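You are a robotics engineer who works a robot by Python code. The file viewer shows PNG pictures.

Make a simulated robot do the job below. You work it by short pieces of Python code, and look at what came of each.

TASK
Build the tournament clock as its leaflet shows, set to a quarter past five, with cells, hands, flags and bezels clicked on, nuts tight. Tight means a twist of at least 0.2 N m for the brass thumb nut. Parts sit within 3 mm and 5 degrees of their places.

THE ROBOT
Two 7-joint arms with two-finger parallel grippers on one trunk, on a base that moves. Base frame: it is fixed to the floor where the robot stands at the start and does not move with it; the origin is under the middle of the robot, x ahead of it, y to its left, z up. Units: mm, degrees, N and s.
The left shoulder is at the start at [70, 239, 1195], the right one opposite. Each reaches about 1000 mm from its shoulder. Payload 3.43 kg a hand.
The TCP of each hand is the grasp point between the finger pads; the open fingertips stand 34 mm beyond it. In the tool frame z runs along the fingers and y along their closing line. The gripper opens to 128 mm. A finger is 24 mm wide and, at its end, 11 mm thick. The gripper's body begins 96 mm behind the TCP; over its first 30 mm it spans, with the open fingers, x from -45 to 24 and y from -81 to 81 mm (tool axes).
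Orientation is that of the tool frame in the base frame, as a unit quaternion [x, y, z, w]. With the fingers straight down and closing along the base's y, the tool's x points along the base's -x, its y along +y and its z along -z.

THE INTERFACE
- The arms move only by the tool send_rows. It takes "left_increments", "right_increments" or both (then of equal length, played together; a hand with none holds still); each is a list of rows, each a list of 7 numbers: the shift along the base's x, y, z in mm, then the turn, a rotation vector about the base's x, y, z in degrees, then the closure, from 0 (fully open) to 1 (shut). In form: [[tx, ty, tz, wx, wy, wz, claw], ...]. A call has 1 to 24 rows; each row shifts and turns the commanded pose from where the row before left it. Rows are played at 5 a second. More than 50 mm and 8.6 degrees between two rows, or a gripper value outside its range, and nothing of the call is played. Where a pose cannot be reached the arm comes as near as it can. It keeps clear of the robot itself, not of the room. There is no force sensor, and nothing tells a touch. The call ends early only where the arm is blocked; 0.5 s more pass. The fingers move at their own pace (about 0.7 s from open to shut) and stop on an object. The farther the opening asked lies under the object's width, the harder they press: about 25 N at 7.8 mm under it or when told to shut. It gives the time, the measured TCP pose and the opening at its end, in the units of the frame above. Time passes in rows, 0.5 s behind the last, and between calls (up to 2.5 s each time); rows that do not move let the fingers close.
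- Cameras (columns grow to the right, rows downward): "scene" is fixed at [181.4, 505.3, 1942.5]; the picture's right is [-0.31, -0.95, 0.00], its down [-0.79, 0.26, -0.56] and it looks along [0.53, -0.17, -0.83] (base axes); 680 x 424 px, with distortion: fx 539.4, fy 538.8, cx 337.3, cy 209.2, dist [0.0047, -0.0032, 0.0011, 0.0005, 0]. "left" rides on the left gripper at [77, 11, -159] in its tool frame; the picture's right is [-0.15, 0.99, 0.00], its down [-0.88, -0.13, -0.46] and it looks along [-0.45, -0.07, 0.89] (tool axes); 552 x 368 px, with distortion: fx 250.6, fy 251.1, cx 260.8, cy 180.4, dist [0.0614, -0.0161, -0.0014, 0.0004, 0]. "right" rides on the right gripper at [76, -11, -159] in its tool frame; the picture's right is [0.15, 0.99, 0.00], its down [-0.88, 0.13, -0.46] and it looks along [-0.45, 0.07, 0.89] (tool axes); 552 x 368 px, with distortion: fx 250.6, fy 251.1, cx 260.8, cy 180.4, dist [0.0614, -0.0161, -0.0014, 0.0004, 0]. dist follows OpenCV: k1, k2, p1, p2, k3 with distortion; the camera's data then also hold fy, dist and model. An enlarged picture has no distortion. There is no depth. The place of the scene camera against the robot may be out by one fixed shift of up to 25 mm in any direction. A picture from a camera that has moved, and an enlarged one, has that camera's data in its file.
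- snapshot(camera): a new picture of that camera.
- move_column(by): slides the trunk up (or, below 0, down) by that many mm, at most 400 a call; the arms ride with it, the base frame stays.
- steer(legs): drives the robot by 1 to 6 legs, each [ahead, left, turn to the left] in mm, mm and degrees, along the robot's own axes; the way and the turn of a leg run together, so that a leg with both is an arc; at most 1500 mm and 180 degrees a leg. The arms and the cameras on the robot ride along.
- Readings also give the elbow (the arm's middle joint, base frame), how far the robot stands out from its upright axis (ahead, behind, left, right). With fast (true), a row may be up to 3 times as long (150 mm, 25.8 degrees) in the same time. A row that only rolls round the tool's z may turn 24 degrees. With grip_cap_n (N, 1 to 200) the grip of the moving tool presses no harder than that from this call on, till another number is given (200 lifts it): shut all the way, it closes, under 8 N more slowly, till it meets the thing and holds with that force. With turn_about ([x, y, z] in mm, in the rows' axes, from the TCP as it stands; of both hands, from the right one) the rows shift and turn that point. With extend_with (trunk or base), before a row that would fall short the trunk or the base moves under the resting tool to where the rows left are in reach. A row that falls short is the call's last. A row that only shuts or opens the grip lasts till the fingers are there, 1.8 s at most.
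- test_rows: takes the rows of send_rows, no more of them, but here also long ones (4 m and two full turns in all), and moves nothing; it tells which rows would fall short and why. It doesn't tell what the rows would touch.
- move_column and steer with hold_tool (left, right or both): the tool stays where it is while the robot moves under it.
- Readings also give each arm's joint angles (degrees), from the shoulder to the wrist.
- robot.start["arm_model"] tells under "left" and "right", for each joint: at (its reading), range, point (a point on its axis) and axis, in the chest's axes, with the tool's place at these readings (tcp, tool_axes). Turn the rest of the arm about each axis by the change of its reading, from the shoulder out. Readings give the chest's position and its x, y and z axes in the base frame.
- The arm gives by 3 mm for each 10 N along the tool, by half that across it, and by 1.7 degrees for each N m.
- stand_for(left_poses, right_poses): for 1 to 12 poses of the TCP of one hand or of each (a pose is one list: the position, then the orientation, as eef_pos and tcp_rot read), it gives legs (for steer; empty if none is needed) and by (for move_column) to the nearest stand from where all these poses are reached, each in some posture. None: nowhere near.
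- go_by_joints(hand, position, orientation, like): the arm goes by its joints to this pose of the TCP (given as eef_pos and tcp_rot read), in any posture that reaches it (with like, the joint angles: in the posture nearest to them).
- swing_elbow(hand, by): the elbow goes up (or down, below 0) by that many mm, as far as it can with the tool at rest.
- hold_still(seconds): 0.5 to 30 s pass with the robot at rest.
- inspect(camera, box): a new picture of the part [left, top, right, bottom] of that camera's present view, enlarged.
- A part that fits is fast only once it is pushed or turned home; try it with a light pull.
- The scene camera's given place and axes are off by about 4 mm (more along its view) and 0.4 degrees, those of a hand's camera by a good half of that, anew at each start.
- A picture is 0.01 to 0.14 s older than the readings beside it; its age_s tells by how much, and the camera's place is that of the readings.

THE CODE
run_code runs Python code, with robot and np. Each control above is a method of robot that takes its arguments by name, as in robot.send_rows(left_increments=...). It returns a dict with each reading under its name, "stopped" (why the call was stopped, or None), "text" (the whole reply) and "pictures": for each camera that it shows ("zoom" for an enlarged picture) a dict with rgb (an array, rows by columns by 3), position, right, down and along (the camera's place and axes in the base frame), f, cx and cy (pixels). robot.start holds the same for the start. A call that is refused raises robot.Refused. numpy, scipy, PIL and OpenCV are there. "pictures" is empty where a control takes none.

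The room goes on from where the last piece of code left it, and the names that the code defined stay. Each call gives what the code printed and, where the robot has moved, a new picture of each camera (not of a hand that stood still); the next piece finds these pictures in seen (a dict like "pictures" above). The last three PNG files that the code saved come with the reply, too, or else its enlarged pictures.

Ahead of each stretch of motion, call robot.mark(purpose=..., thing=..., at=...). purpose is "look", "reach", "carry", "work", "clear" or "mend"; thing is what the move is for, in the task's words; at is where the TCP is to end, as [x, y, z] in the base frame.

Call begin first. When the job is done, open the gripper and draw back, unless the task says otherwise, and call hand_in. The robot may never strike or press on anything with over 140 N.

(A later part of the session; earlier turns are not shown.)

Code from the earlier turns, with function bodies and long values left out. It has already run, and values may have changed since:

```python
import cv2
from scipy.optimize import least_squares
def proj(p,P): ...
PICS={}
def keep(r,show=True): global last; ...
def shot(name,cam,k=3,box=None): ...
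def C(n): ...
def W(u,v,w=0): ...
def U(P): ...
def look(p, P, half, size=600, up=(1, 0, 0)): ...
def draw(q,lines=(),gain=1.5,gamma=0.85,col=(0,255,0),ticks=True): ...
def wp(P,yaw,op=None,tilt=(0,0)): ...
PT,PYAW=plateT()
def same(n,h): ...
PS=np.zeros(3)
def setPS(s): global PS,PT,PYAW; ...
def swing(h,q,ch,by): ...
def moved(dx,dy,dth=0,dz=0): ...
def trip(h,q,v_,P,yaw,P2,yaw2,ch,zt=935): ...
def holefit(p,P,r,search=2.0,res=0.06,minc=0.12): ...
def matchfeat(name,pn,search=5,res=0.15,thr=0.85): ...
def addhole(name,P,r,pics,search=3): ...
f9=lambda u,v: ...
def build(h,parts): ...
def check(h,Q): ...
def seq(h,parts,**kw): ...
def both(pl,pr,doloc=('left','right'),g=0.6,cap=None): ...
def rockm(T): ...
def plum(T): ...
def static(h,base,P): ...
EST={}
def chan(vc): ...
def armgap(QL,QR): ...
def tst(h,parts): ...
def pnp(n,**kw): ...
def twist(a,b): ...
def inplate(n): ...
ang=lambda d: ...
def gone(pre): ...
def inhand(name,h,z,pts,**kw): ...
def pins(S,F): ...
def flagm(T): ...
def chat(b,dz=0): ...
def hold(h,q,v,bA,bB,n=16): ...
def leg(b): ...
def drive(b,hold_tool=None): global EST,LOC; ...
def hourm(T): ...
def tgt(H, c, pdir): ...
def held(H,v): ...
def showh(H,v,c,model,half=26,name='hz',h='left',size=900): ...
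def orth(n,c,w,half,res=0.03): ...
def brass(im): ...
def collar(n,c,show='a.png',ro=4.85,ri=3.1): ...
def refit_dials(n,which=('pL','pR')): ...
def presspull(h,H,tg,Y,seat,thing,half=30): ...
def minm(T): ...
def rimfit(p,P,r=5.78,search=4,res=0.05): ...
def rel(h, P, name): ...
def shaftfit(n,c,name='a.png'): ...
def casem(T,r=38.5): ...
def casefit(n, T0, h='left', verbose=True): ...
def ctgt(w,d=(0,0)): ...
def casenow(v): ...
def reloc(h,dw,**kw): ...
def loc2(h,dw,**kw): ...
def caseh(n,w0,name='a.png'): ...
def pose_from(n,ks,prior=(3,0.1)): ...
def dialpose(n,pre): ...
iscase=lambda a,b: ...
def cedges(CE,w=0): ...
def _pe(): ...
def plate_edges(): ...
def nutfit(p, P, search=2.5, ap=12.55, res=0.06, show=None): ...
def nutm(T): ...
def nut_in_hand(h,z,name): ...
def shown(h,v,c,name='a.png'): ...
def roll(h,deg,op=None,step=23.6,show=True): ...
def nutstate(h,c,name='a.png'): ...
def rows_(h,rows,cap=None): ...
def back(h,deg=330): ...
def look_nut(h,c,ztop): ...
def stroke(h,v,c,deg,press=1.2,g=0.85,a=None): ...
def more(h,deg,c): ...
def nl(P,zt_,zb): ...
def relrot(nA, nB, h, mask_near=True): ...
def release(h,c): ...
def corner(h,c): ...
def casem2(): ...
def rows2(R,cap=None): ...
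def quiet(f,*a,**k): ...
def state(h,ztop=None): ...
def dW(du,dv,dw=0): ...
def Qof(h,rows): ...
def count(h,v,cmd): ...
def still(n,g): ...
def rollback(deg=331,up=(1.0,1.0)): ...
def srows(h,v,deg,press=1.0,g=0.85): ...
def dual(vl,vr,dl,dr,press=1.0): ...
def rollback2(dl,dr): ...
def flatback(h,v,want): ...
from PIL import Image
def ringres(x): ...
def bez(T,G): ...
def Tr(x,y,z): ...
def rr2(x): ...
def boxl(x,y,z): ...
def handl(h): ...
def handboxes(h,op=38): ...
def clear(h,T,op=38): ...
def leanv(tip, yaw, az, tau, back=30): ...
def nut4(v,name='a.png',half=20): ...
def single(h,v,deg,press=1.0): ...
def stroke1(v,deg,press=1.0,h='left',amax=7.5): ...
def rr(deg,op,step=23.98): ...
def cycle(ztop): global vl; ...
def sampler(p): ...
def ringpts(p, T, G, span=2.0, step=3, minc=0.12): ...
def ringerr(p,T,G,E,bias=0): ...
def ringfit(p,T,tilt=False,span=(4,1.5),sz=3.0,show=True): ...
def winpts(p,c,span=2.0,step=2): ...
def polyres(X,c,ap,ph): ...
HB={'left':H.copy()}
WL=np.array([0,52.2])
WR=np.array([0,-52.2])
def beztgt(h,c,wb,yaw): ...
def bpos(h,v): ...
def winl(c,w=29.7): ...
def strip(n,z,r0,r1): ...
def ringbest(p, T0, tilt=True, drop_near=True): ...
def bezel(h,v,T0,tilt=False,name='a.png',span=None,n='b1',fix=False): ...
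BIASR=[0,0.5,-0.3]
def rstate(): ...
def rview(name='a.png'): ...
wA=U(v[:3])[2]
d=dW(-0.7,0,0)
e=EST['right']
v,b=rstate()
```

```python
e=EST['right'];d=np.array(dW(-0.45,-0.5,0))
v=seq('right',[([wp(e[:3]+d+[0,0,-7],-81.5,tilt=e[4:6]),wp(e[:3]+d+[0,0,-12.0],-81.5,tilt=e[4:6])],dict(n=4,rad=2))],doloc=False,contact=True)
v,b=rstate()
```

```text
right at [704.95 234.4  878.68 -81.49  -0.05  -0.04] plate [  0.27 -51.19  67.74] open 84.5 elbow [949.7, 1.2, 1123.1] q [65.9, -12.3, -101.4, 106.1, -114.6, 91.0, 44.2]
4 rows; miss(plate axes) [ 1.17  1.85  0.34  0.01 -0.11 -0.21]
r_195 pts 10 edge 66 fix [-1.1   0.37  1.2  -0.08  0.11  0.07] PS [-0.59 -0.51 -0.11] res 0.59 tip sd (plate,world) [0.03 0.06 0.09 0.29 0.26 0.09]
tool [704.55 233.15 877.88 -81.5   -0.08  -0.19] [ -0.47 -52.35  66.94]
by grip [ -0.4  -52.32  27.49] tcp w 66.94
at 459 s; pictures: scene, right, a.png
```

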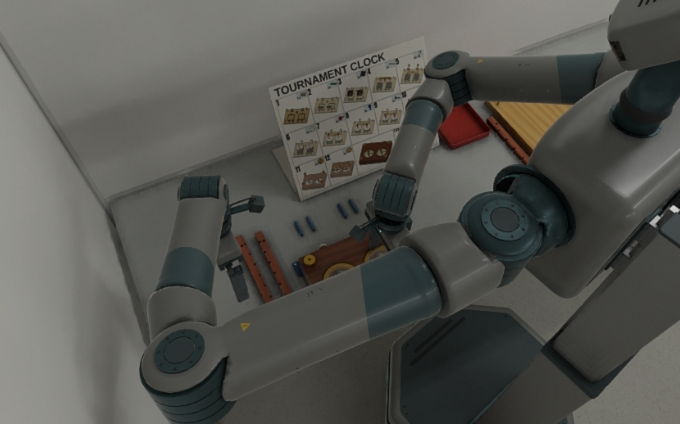

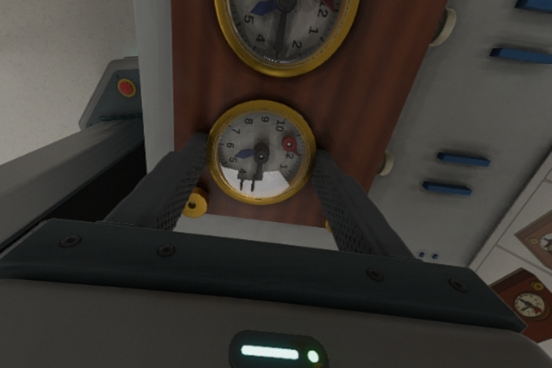

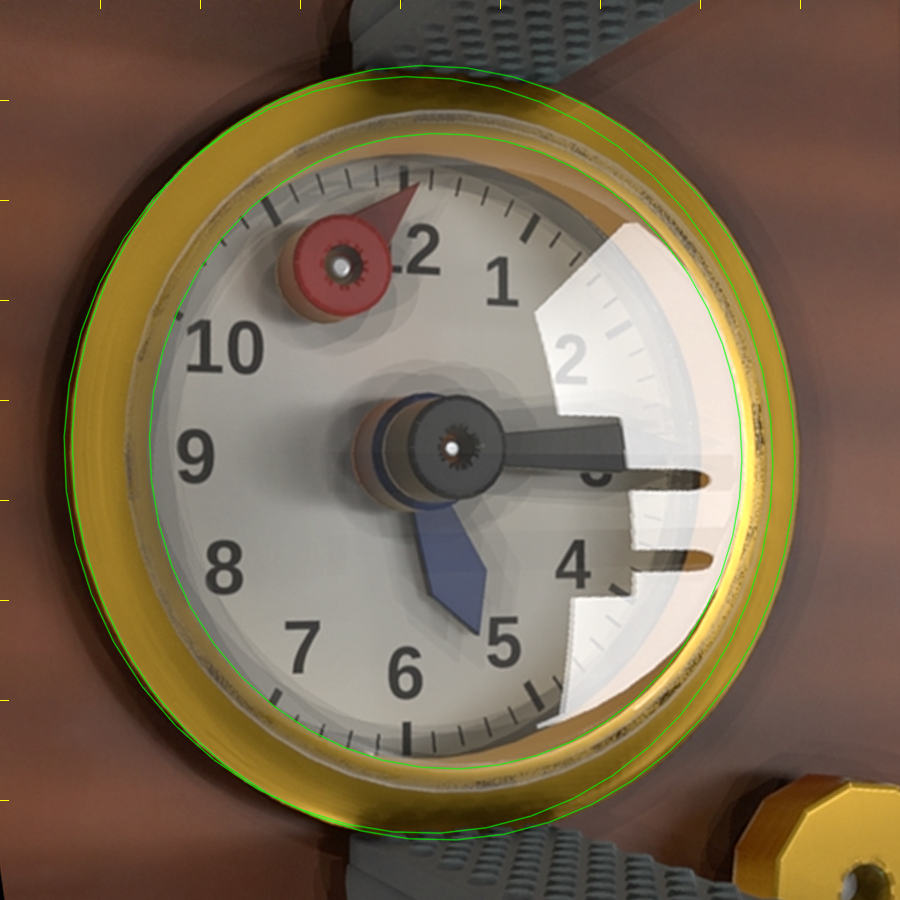

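```python
e=EST['right'];d=np.array(dW(0.1,0.3,0));wfree=U(v[:3])[2]
robot.mark(purpose='work',thing='bezel',at=[float(x) for x in beztgt('right',WR,25.6,-81.4)[:3]])
v=seq('right',[([wp(e[:3]+d+[0,0,-1.2],-81.5,tilt=e[4:6])],dict(n=2)),([wp(e[:3]+d+[0,0,-8.5],-81.5,tilt=e[4:6])],dict(n=4))],doloc=False,contact=True)
v,b=rstate();over=U(v[:3])[2]-(wfree-8.5);print('overtravel',over)
```

```text
right at [704.87 233.16 874.93 -81.21  -0.14  -0.14] plate [ -0.15 -52.39  63.99] open 84.4 elbow [952.4, 0.8, 1122.2] q [65.7, -12.4, -101.7, 105.7, -114.8, 90.8, 43.7]
6 rows; miss(plate axes) [ 0.8   0.33  5.09  0.29 -0.2  -0.3 ]
r_196 pts 8 edge 64 fix [-0.26  0.04 -0.54  0.01  0.1   0.06] PS [-0.56 -0.57 -0.14] res 0.56 tip sd (plate,world) [0.04 0.06 0.09 0.26 0.26 0.09]
tool [704.85 233.39 875.42 -81.21  -0.1   -0.24] [ -0.13 -52.09  64.48]
by grip [ -0.02 -52.08  25.03] tcp w 64.48
overtravel 6.046705350011393
at 460 s; pictures: scene, a.png
```

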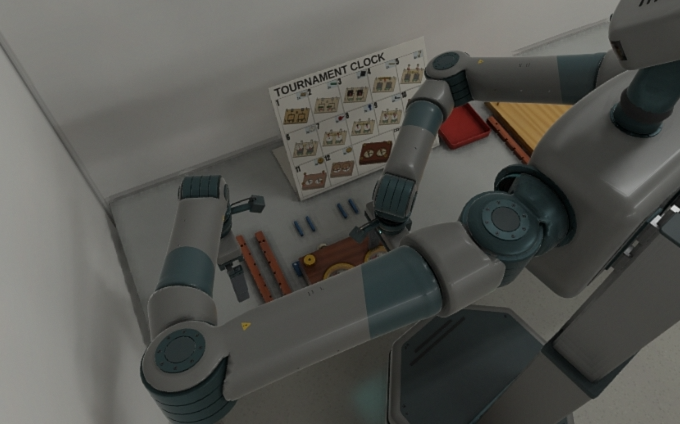

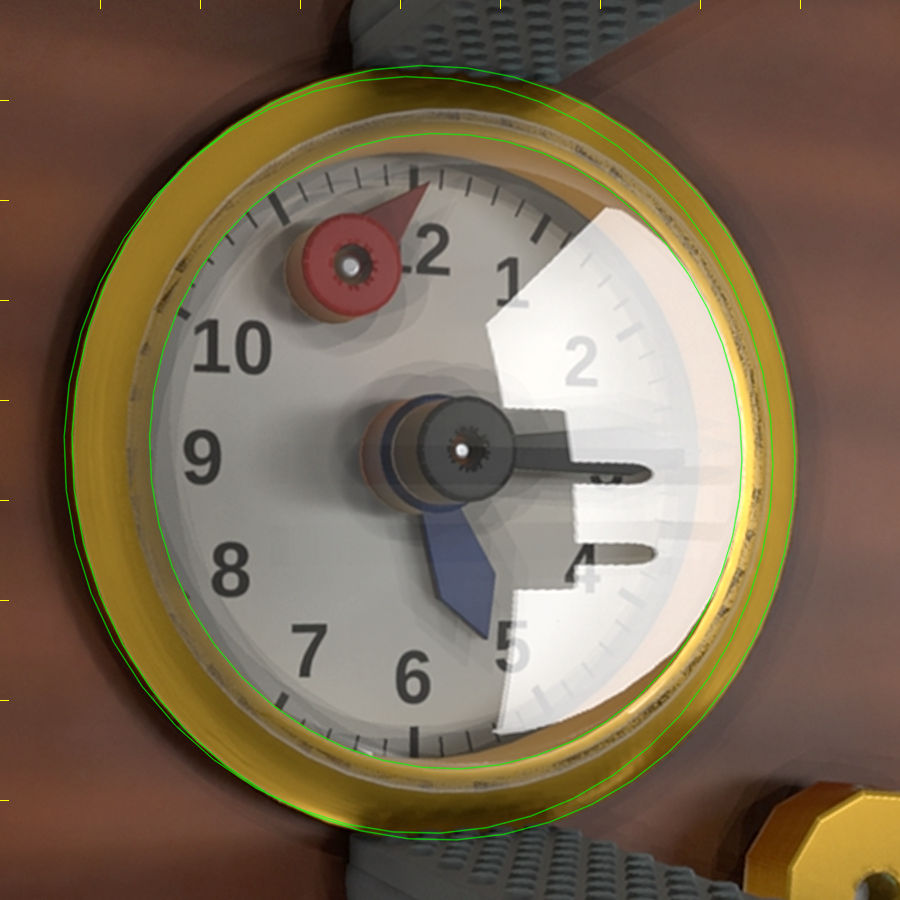

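```python
e=EST['right'];wA=U(v[:3])[2];bA=b.copy()
v=seq('right',[([wp(e[:3]+[0,0,over+0.2],-81.5,tilt=e[4:6])],dict(n=5))],doloc=False,contact=True)
v,b=rstate();print('rose',U(v[:3])[2]-wA,b-bA)
```

```text
right at [704.79 233.16 874.81 -81.21  -0.14  -0.07] plate [ -0.23 -52.31  63.86] open 84.4 elbow [950.9, 2.5, 1121.4] q [65.8, -12.3, -101.7, 105.9, -114.7, 90.8, 43.8]
5 rows; miss(plate axes) [ 0.72  0.34 -1.28  0.29 -0.2  -0.23]
r_197 pts 9 edge 64 fix [-0.09  0.08 -0.56  0.01  0.09  0.03] PS [-0.55 -0.59 -0.15] res 0.57 tip sd (plate,world) [0.04 0.06 0.09 0.26 0.25 0.09]
tool [704.9  233.42 875.33 -81.19  -0.1   -0.16] [ -0.08 -52.06  64.39]
by grip [ -0.03 -52.04  24.93] tcp w 64.39
rose -0.09772450694799772 [-0.01  0.04 -0.1 ]
at 461 s; pictures: scene, a.png
```

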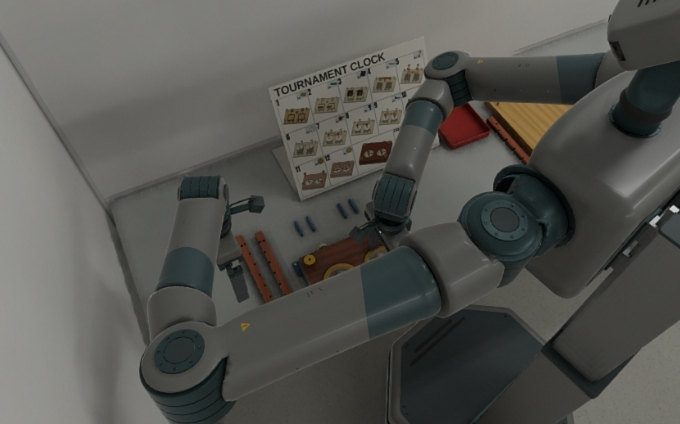

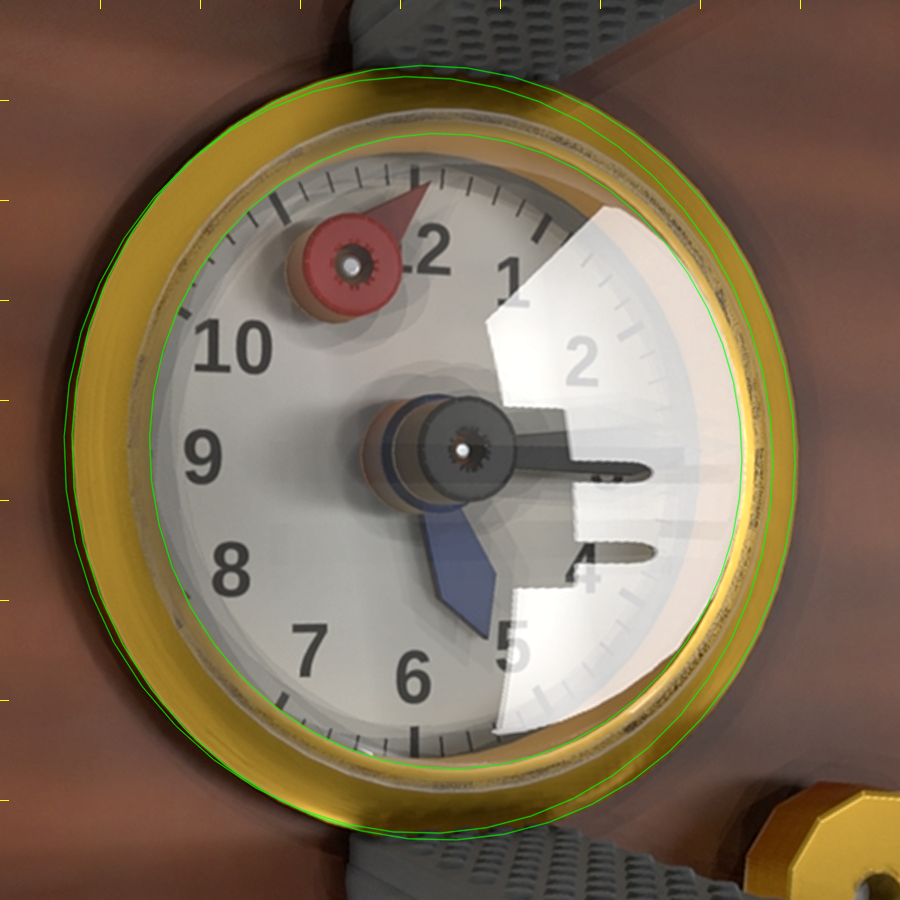

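```python
rows_('right',[[0,0,0.45,0,0,0,1],[0,0,0.45,0,0,0,1]],cap=25)
v,b=rstate();print('rose',U(v[:3])[2]-wA,b-bA,'yaw',v[3])
```

```text
right at [704.71 233.05 874.9  -81.26  -0.13  -0.07] plate [ -0.32 -52.4   63.96] open 84.4 elbow [950.9, 2.5, 1121.4] q [65.8, -12.3, -101.7, 106.0, -114.8, 90.8, 43.9]
r_198 pts 8 edge 65 fix [-0.01  0.   -0.51  0.01  0.07  0.04] PS [-0.57 -0.65 -0.21] res 0.55 tip sd (plate,world) [0.04 0.06 0.09 0.26 0.26 0.09]
tool [704.84 233.36 875.34 -81.26  -0.1   -0.15] [ -0.07 -52.04  64.4 ]
by grip [ -0.03 -52.03  24.95] tcp w 64.40
rose -0.08476896350828156 [-0.    0.06 -0.08] yaw -81.2622357095189
at 462 s; pictures: scene, a.png
```

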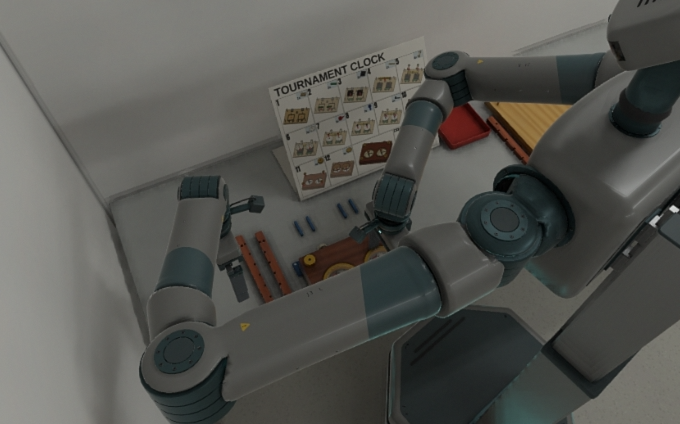

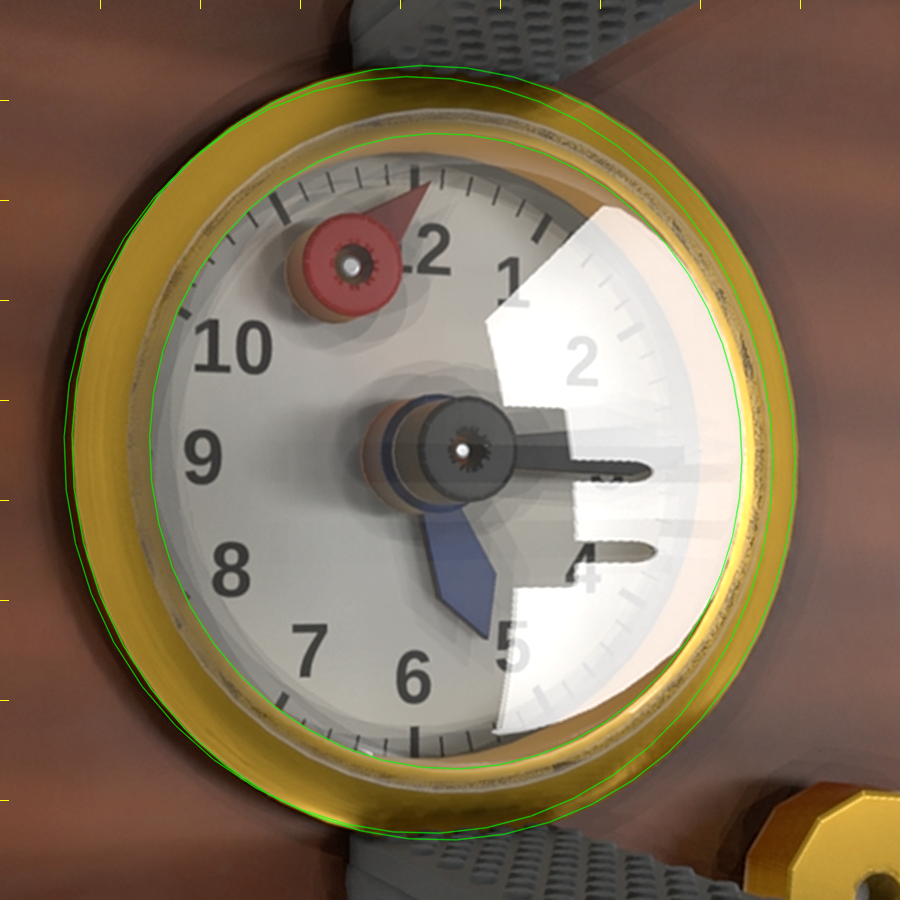

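```python
rows_('right',[[0,0,0.45,0,0,0,1],[0,0,0.45,0,0,0,1]],cap=25)
v,b=rstate();print('rose',U(v[:3])[2]-wA,b-bA,'yaw',v[3])
```

```text
right at [705.14 233.24 877.41 -81.46  -0.04  -0.17] plate [  0.21 -52.21  66.47] open 84.4 elbow [949.0, 3.7, 1120.7] q [65.8, -12.5, -101.5, 106.0, -114.6, 91.0, 44.2]
r_199 pts 8 edge 67 fix [-0.9  -0.38 -0.43 -0.03 -0.01  0.03] PS [-0.62 -0.72 -0.24] res 0.54 tip sd (plate,world) [0.04 0.06 0.09 0.26 0.25 0.09]
tool [704.13 233.4  877.66 -81.5   -0.06  -0.19] [ -0.7  -51.84  66.72]
by grip [ -0.62 -51.8   27.27] tcp w 66.72
rose 2.237136273448641 [-0.6   0.28  2.24] yaw -81.49826265958467
at 462 s; pictures: scene, a.png
```

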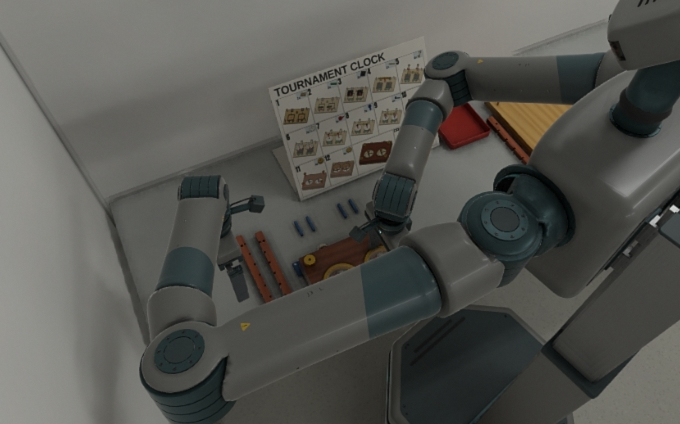

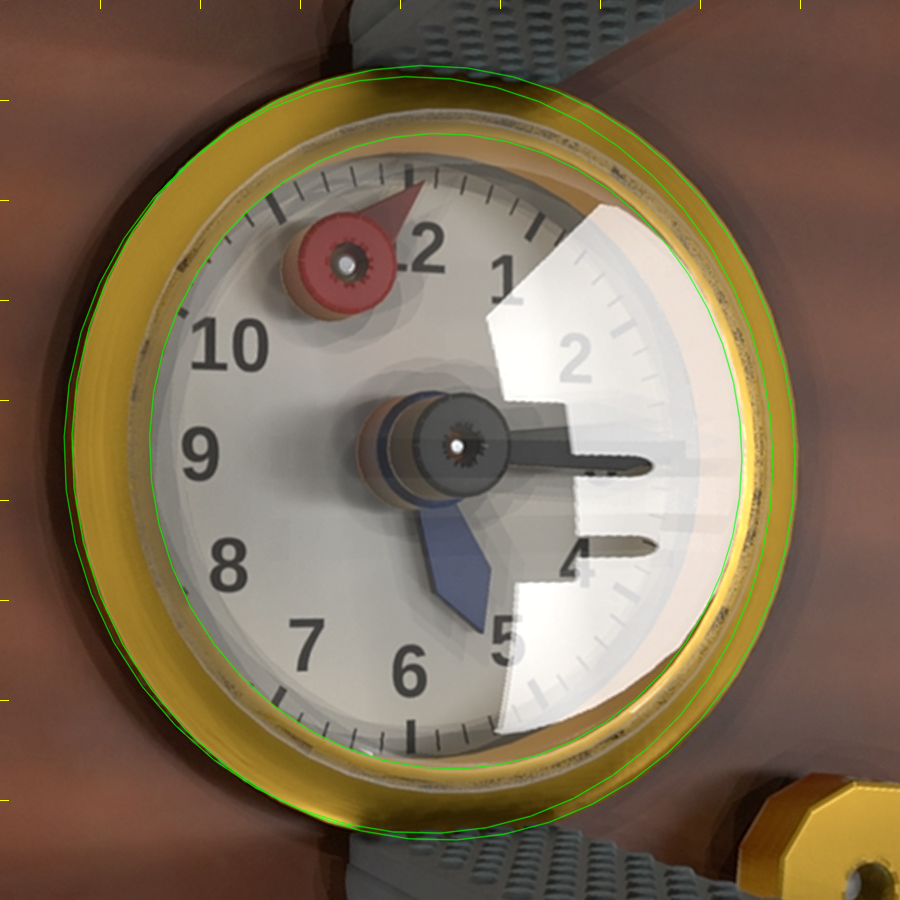

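```python
HB['right'][:3,3]=[0.1,-0.05,38.9]
e=EST['right']
robot.mark(purpose='mend',thing='bezel',at=[float(x) for x in e[:3]+[0,0,-2]])
v=seq('right',[([wp(e[:3]+np.array(dW(0.2,-0.3,11.0)),-81.5,tilt=e[4:6])],dict(n=3))],doloc=False,contact=True)
v,b=rstate()
```

```text
right at [704.71 232.61 888.46 -81.49  -0.15  -0.17] plate [ -0.24 -52.7   77.52] open 84.4 elbow [953.2, -0.3, 1128.2] q [66.6, -12.4, -100.5, 107.1, -113.7, 91.9, 44.8]
3 rows; miss(plate axes) [ 0.36  0.12 -0.43  0.01 -0.21 -0.33]
r_200 pts 8 edge 67 fix [-0.68  0.19 -0.33  0.03 -0.01 -0.  ] PS [-0.64 -0.71 -0.25] res 0.51 tip sd (plate,world) [0.05 0.08 0.09 0.27 0.25 0.09]
tool [703.99 232.47 888.79 -81.5   -0.12  -0.15] [ -0.94 -52.74  77.85]
by grip [ -0.9  -52.74  38.95] tcp w 77.85
at 463 s; pictures: scene, right, a.png
```

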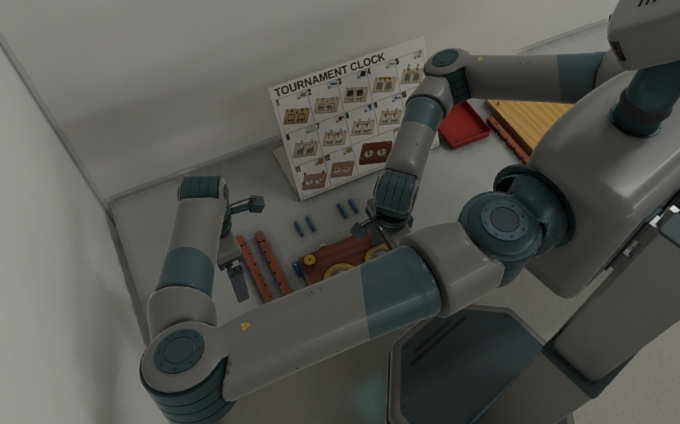

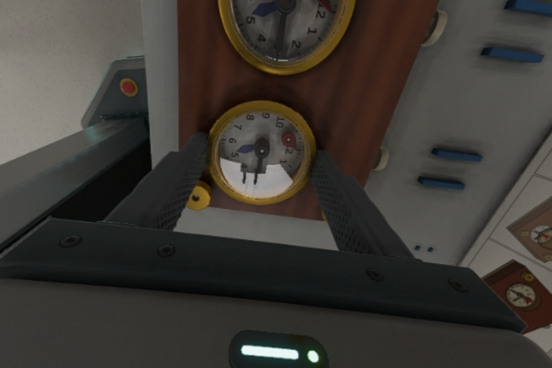

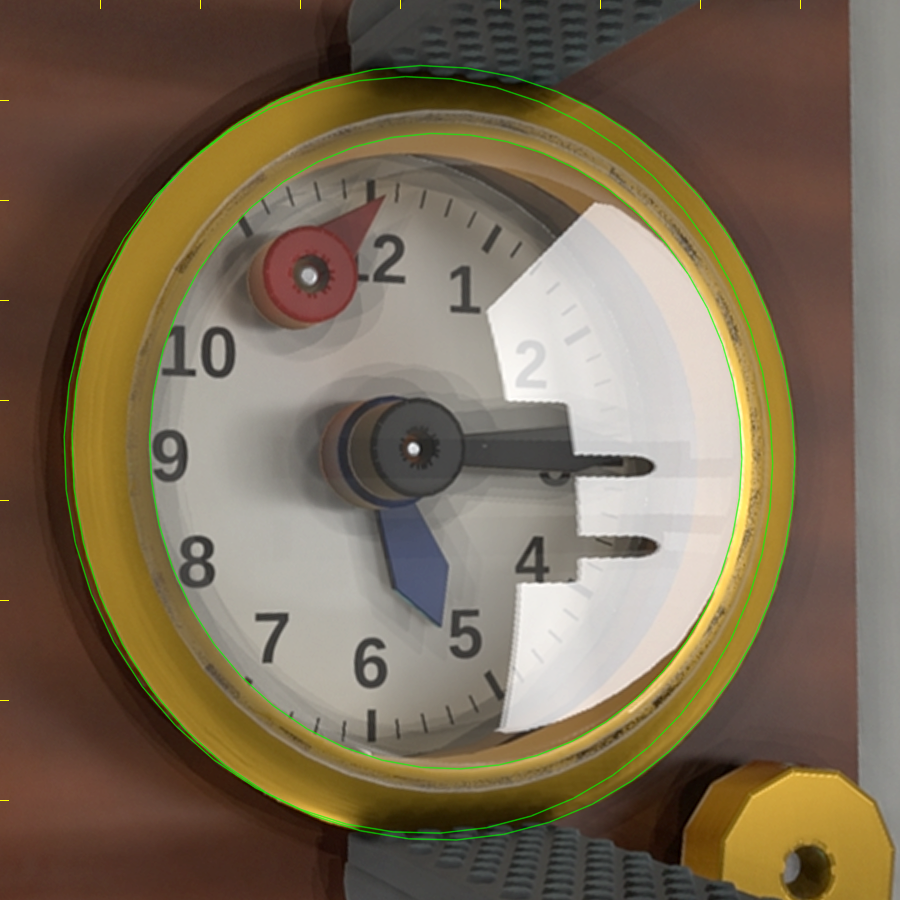

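```python
e=EST['right'];d=np.array(dW(0.65,0.7,0))
v=seq('right',[([wp(e[:3]+d+[0,0,-6.5],-81.5,tilt=e[4:6]),wp(e[:3]+d+[0,0,-12.0],-81.5,tilt=e[4:6])],dict(n=4,rad=2))],doloc=False,contact=True)
v,b=rstate()
```

```text
right at [704.99 233.06 877.13 -81.57  -0.09  -0.06] plate [  0.13 -52.29  66.19] open 84.4 elbow [953.6, 2.9, 1121.2] q [65.9, -12.3, -101.5, 105.9, -114.5, 90.9, 44.0]
4 rows; miss(plate axes) [ 0.06 -0.18  0.24 -0.07 -0.15 -0.22]
r_201 pts 8 edge 66 fix [ 0.31 -0.43 -0.14 -0.01  0.06 -0.05] PS [-0.64 -0.63 -0.25] res 0.56 tip sd (plate,world) [0.04 0.06 0.09 0.26 0.26 0.09]
tool [705.34 233.6  877.08 -81.5   -0.09  -0.09] [  0.56 -51.91  66.14]
by grip [  0.57 -51.87  27.24] tcp w 66.14
at 465 s; pictures: scene, right, a.png
```

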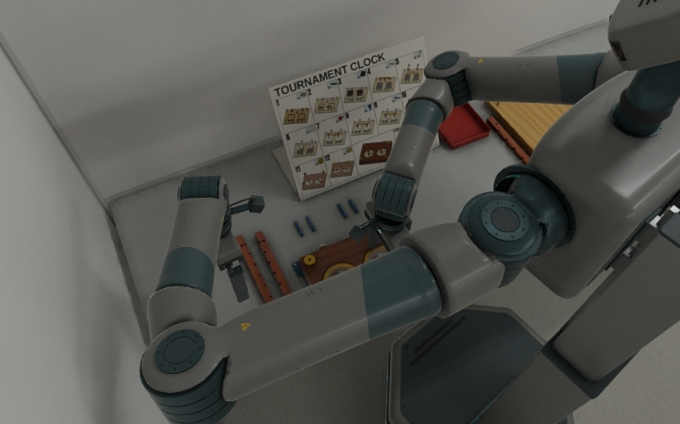

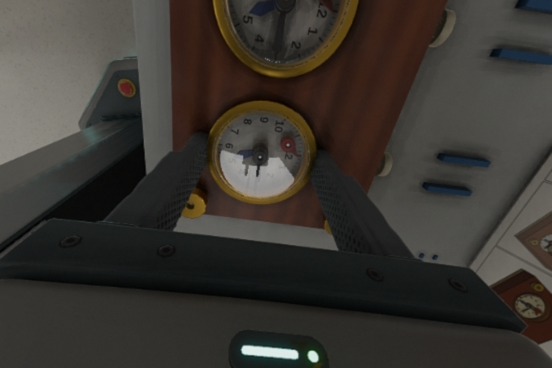

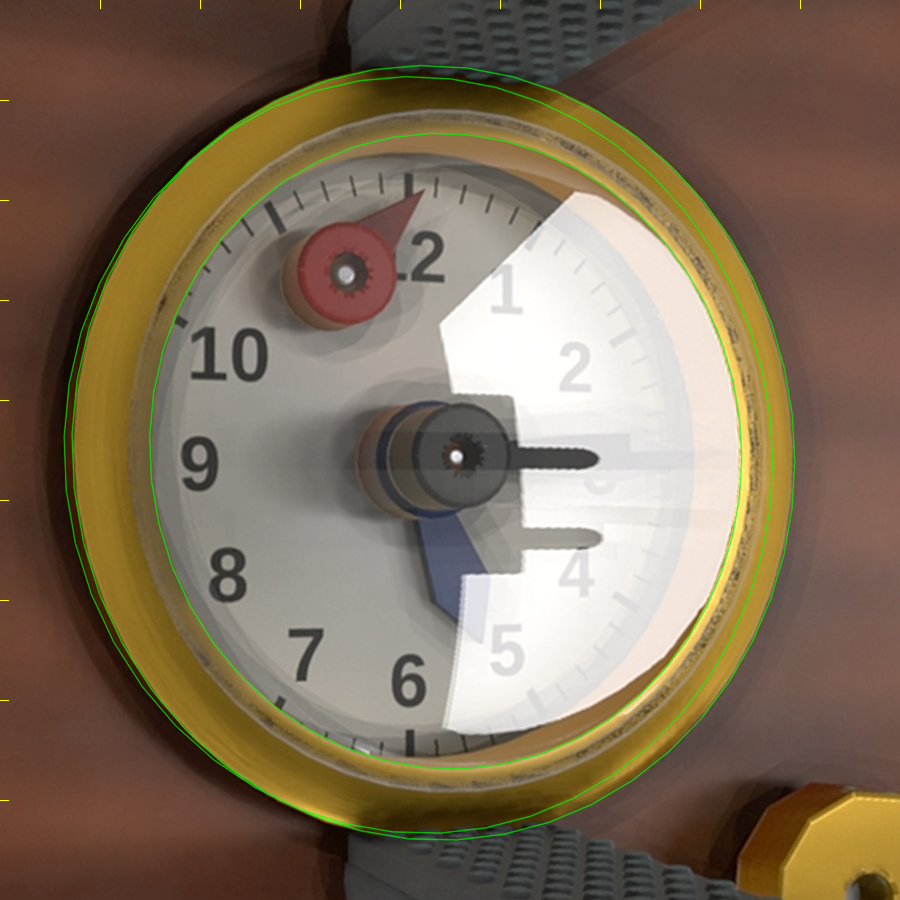

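```python
e=EST['right'];d=np.array(dW(-0.55,-0.15,0));wfree=U(v[:3])[2]
robot.mark(purpose='work',thing='bezel',at=[float(x) for x in beztgt('right',WR,25.6,-81.4)[:3]])
v=seq('right',[([wp(e[:3]+d+[0,0,-0.8],-81.5,tilt=e[4:6])],dict(n=2)),([wp(e[:3]+d+[0,0,-7.2],-81.5,tilt=e[4:6])],dict(n=4))],doloc=False,contact=True)
v=rview();over=U(v[:3])[2]-(wfree-7.2);print('overtravel',over,'by grip',bpos('right',v))
```

```text
right at [703.97 233.62 876.06 -81.52  -0.18  -0.07] plate [ -0.79 -51.68  65.11] open 84.3 elbow [948.3, 0.2, 1119.5] q [65.7, -12.4, -101.7, 105.6, -114.7, 90.8, 43.9]
6 rows; miss(plate axes) [-0.31  0.67  6.37 -0.02 -0.24 -0.23]
r_202 pts 8 edge 65 fix [ 0.35 -0.09  0.8  -0.01  0.09 -0.01] PS [-0.68 -0.55 -0.27] res 0.55 tip sd (plate,world) [0.04 0.06 0.09 0.26 0.26 0.09]
tool [704.66 233.49 875.32 -81.47  -0.17  -0.14] [ -0.07 -51.99  64.38]
overtravel 5.43660222655781 by grip [ -0.04 -52.01  25.48]
at 466 s; pictures: scene, a.png
```

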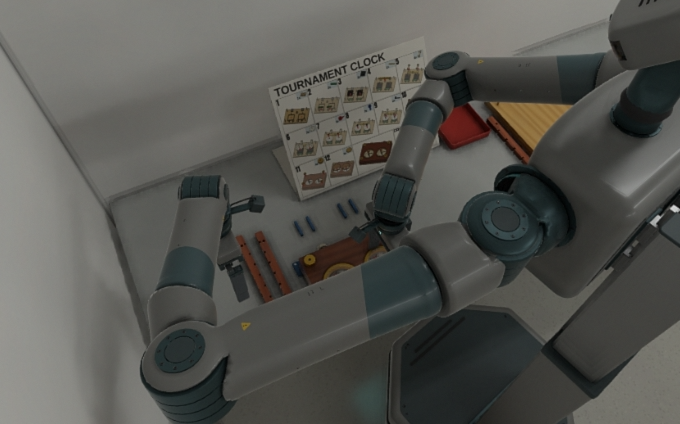

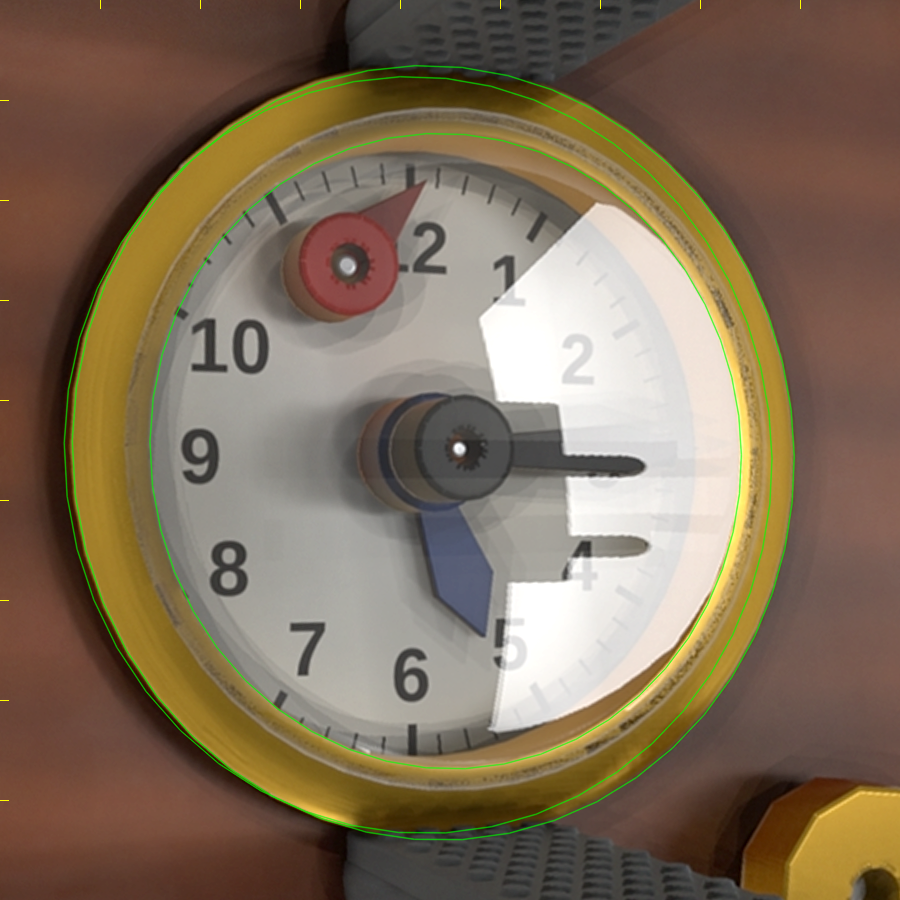

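```python
e=EST['right'];wA=U(v[:3])[2];uA=U(v[:3])
v=seq('right',[([wp(e[:3]+[0,0,over-0.2],-81.5,tilt=e[4:6])],dict(n=5)),([wp(e[:3]+[0,0,over+0.9],-81.5,tilt=e[4:6])],dict(n=3))],doloc=False,contact=True)
v=rview();print('hand moved',U(v[:3])-uA)
```

```text
right at [703.86 233.63 876.05 -81.53  -0.17  -0.06] plate [ -0.84 -51.73  65.11] open 84.3 elbow [953.7, 1.6, 1117.1] q [65.8, -12.3, -101.7, 105.9, -114.7, 90.8, 44.1]
8 rows; miss(plate axes) [-0.43  0.7   0.03 -0.03 -0.24 -0.22]
r_203 pts 8 edge 64 fix [ 0.46 -0.12  0.78 -0.02  0.09 -0.01] PS [-0.7  -0.49 -0.29] res 0.53 tip sd (plate,world) [0.04 0.06 0.09 0.26 0.25 0.09]
tool [704.63 233.55 875.32 -81.48  -0.17  -0.14] [ -0.05 -51.98  64.38]
hand moved [0.01 0.   0.  ]
at 468 s; pictures: scene, a.png
```

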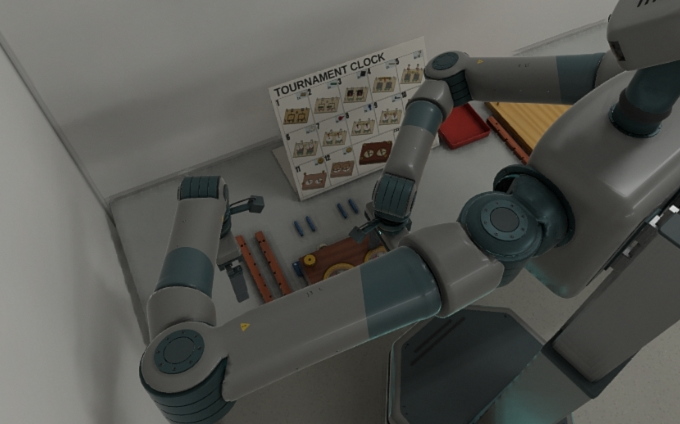

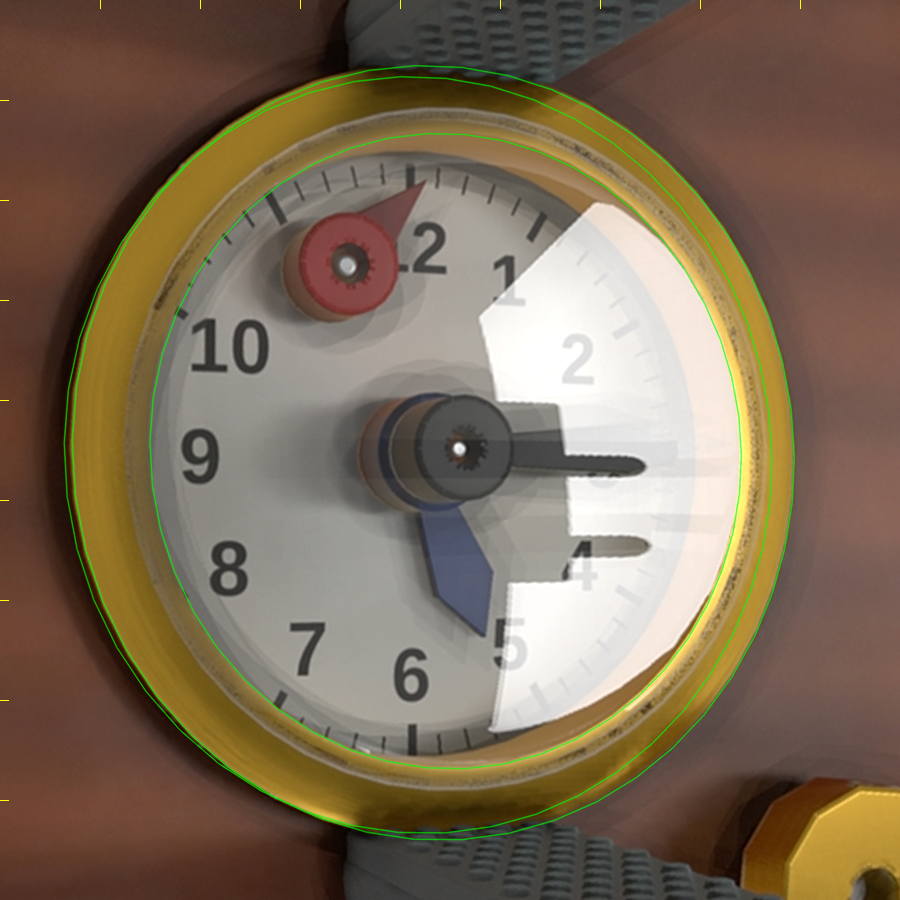

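```python
uB=U(v[:3]);robot.mark(purpose='clear',thing='bezel',at=[760,90,980])
rows_('right',[[0,0,0,0,0,0,1-96/128]])
v=rview();print('spring-back',U(v[:3])-uB)
```

```text
right at [705.5  233.03 877.21 -81.47  -0.29  -0.09] plate [  0.73 -52.63  66.27] open 95.5 elbow [952.4, 1.2, 1119.5] q [65.8, -12.4, -101.5, 105.8, -114.4, 90.9, 43.9]
r_204 pts 8 edge 65 fix [-0.56 -0.93 -0.06  0.04  0.    0.01] PS [-0.75 -0.5  -0.28] res 0.56 tip sd (plate,world) [0.04 0.06 0.09 0.26 0.25 0.09]
tool [704.7  233.79 876.78 -81.48  -0.25  -0.08] [  0.09 -51.75  65.84]
spring-back [0.14 0.23 1.46]
at 468 s; pictures: scene, right, a.png
```

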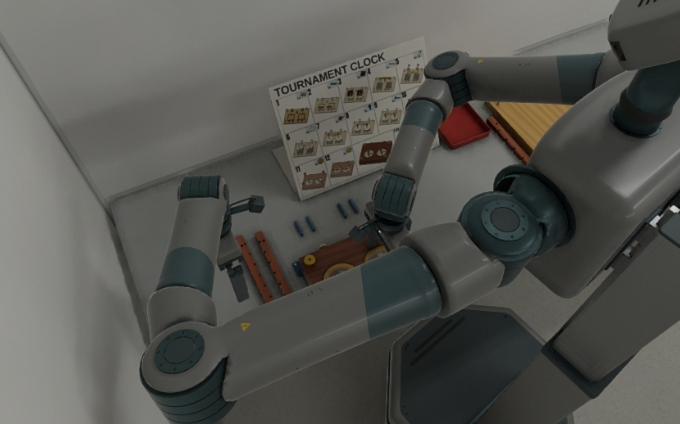

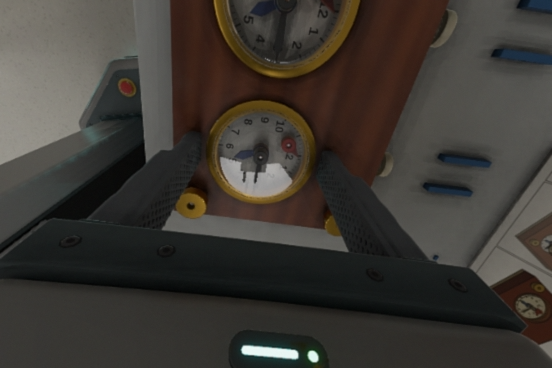

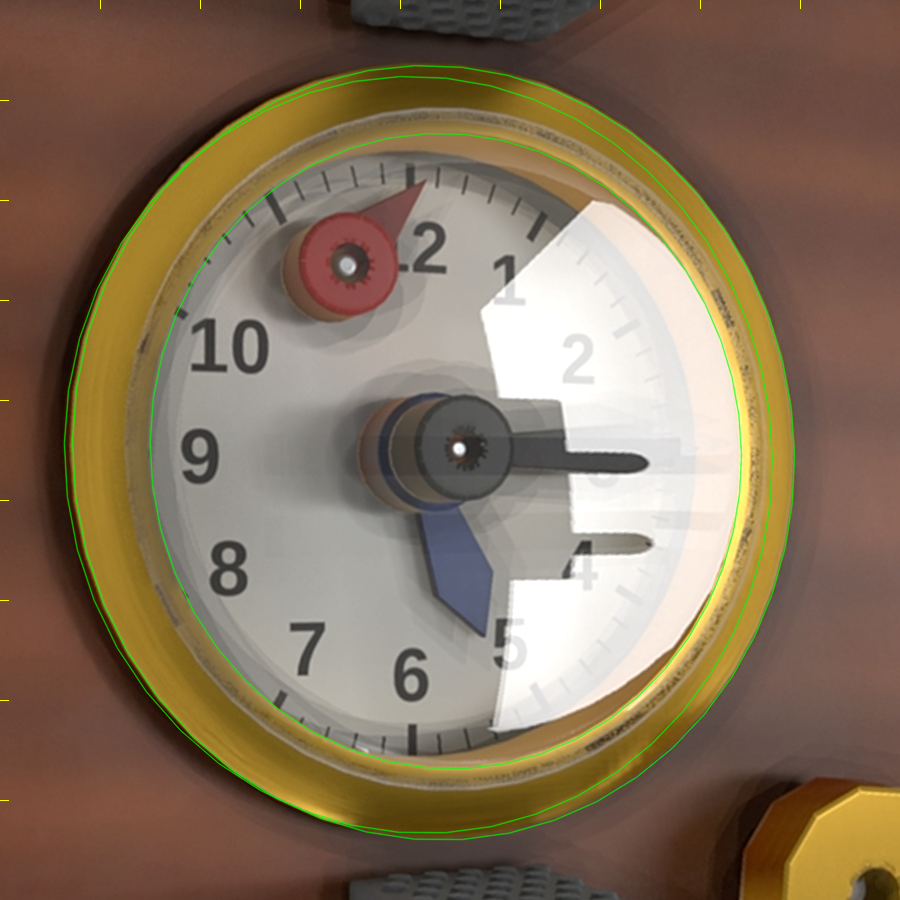

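```python
def seatcmp(ns,ref,c,h):
    keepPS=PS.copy();out={}
    def st(n):
        quiet(pnp,n,prior=(1.5,0.1));p=C(n);th=np.radians(np.arange(0,360,1.));r=np.arange(34,47,0.04)
        P=np.stack([c[0]+np.outer(np.cos(th),r),c[1]+np.outer(np.sin(th),r),np.full((360,len(r)),35.6)],2)@PT[:3,:3].T+PT[:3,3]
        uv=proj(p,P.reshape(-1,3)).reshape(360,len(r),2).astype(np.float32);return cv2.GaussianBlur(cv2.remap(p['rgb'][...,1].astype(np.float32),uv[...,0],uv[...,1],cv2.INTER_CUBIC),(0,0),sigmaX=2,sigmaY=3),U(p['position'])
    R,cam=st(ref);th=np.radians(np.arange(0,360,10)+5);e_=np.c_[np.cos(th),np.sin(th)];use=np.abs(e_[:,0])<0.85
    for n in ns:
        B,_=st(n);d=[];wt=[]
        for i in range(36):
            a=R[i*10:i*10+10].mean(0);b=B[i*10:i*10+10].mean(0)
            def edge(s):
                g=-np.gradient(s)[200:300];j=g.argmax();w=np.clip(g-0.6*g[j],0,None)*(np.abs(np.arange(100)-j)<12);return (w*np.arange(100)).sum()/w.sum()*0.04
            d.append(edge(b)-edge(a))
        M=np.c_[e_,(44-e_@(cam[:2]-c))/(cam[2]-35.6)];r=least_squares(lambda x:(M[use]@x-np.array(d)[use])/0.05,np.zeros(3),loss='cauchy');print(n,'against',ref,'(u,v,up)',r.x.round(2))
    setPS(keepPS)
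seatcmp(['r_190','r_192','r_193','r_197','r_199','r_203','r_204'],'r_202',WR,'right')
seatcmp(['l_175','l_177','l_180','l_181','l_182'],'l_179',WL,'left')
```

```text
r_190 against r_202 (u,v,up) [-0.12  0.16  1.17]
r_192 against r_202 (u,v,up) [-0.1  -0.    0.04]
r_193 against r_202 (u,v,up) [ 0.01 -0.46  1.32]
r_197 against r_202 (u,v,up) [-0.   -0.01 -0.  ]
r_199 against r_202 (u,v,up) [-0.59  0.21  2.29]
r_203 against r_202 (u,v,up) [0.01 0.   0.02]
r_204 against r_202 (u,v,up) [0.01 0.02 0.06]
l_175 against l_179 (u,v,up) [0.54 0.34 1.41]
l_177 against l_179 (u,v,up) [ 0.51  0.18 -0.09]
l_180 against l_179 (u,v,up) [-0.02 -0.02  0.03]
l_181 against l_179 (u,v,up) [-0.02 -0.02  0.03]
l_182 against l_179 (u,v,up) [-0.02 -0.   -0.  ]
at 468 s; pictures: none, as the robot has not moved
```

```python
e=EST['right'];end=W(10,-70,215)
P6=[([wp(e[:3]+[0,0,45],-81.5,96),wp(end,-81.5,128)],dict(rad=30))]
robot.mark(purpose='clear',thing='bezel',at=[float(x) for x in end])
v=seq('right',P6,doloc=False)
shot('fin','right',3,[60,0,500,250]);shot('finS','scene',3,[0,0,680,424])
Image.fromarray(np.clip((PICS['fin']['rgb']/255.)**0.85*1.5*255,0,255).astype(np.uint8)).save('a.png')
Image.fromarray(np.clip((PICS['finS']['rgb']/255.)**0.8*1.5*255,0,255).astype(np.uint8)).save('b.png')
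Image.fromarray(np.clip((PICS['S1']['rgb']/255.)**0.8*1.5*255,0,255).astype(np.uint8)).save('c.png')
```

```text
right at [ 718.35  216.28 1026.13  -81.45   -0.02    0.01] plate [ 11.05 -71.06 215.19] open 125.2 elbow [982.8, 9.2, 1221.7] q [80.3, -11.8, -88.3, 115.4, -97.3, 97.3, 50.1]
6 rows; miss(plate axes) [ 1.05 -1.06  0.19  0.05 -0.02  0.01]
at 470 s; pictures: scene, right, a.png
```

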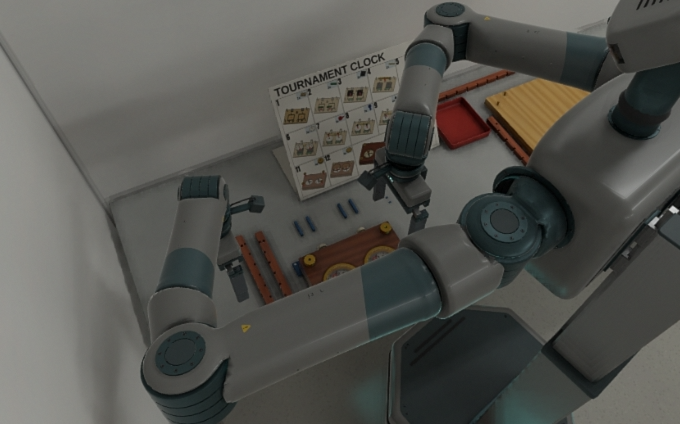

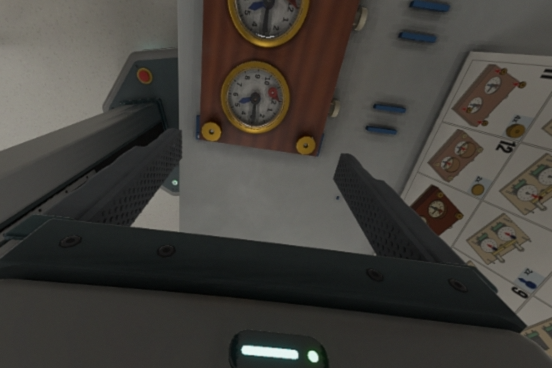

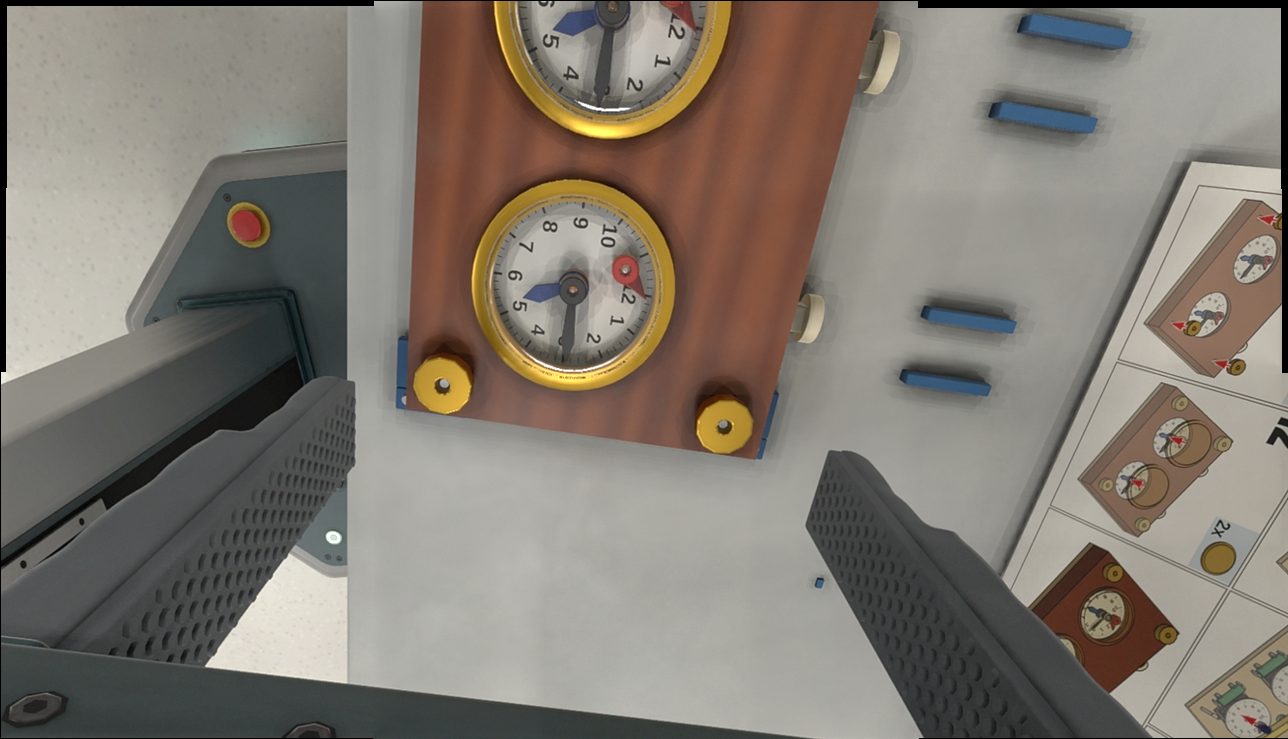

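```python
def g(im): return np.clip((im/255.)**0.8*1.5*255,0,255).astype(np.uint8)
A=cv2.resize(g(PICS['S1']['rgb']),(1020,636),interpolation=cv2.INTER_AREA);B=cv2.resize(g(PICS['finS']['rgb']),(1020,636),interpolation=cv2.INTER_AREA)
Image.fromarray(np.hstack([A,B])).save('a.png')
v=quiet(loc2,'right',BIASR,prior=(1.5,0.1));same('fin','right')
ims=[draw(look(C('fin'),W(10,-10,30),125,700,PT[:3,0]),[],gain=1.5),draw(look(C('l_182'),W(0,52,30),75,700,PT[:3,0]),[],gain=1.5)]
s=PICS['S1']['rgb'];ims.append(cv2.resize(g(s[330:490,1170:1330]),(700,700),interpolation=cv2.INTER_CUBIC))
Image.fromarray(np.hstack(ims)).save('b.png');print(last['left_gripper_width'],last['right_gripper_width'],last['left_eef_pos'],last['right_eef_pos'])
```

```text
127.1 125.2 [740.0, 568.2, 965.0] [718.4, 216.1, 1024.3]
at 470 s; pictures: none, as the robot has not moved
```

View a.png

```text
The path a.png is not an absolute path, it should start with `/`. Maybe you meant /a.png?
```

```python
import os;print(os.getcwd(),[(f,os.path.getsize(f)) for f in('a.png','b.png','c.png')])
Image.fromarray(np.hstack([A,B])).resize((1700,530)).save('cmp1.png')
Image.fromarray(np.hstack(ims)).resize((1650,550)).save('cmp2.png')
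```

```text
/workdir/runs/start0 [('a.png', 1591499), ('b.png', 1406566), ('c.png', 3173625)]
at 470 s; pictures: cmp1.png, cmp2.png
```

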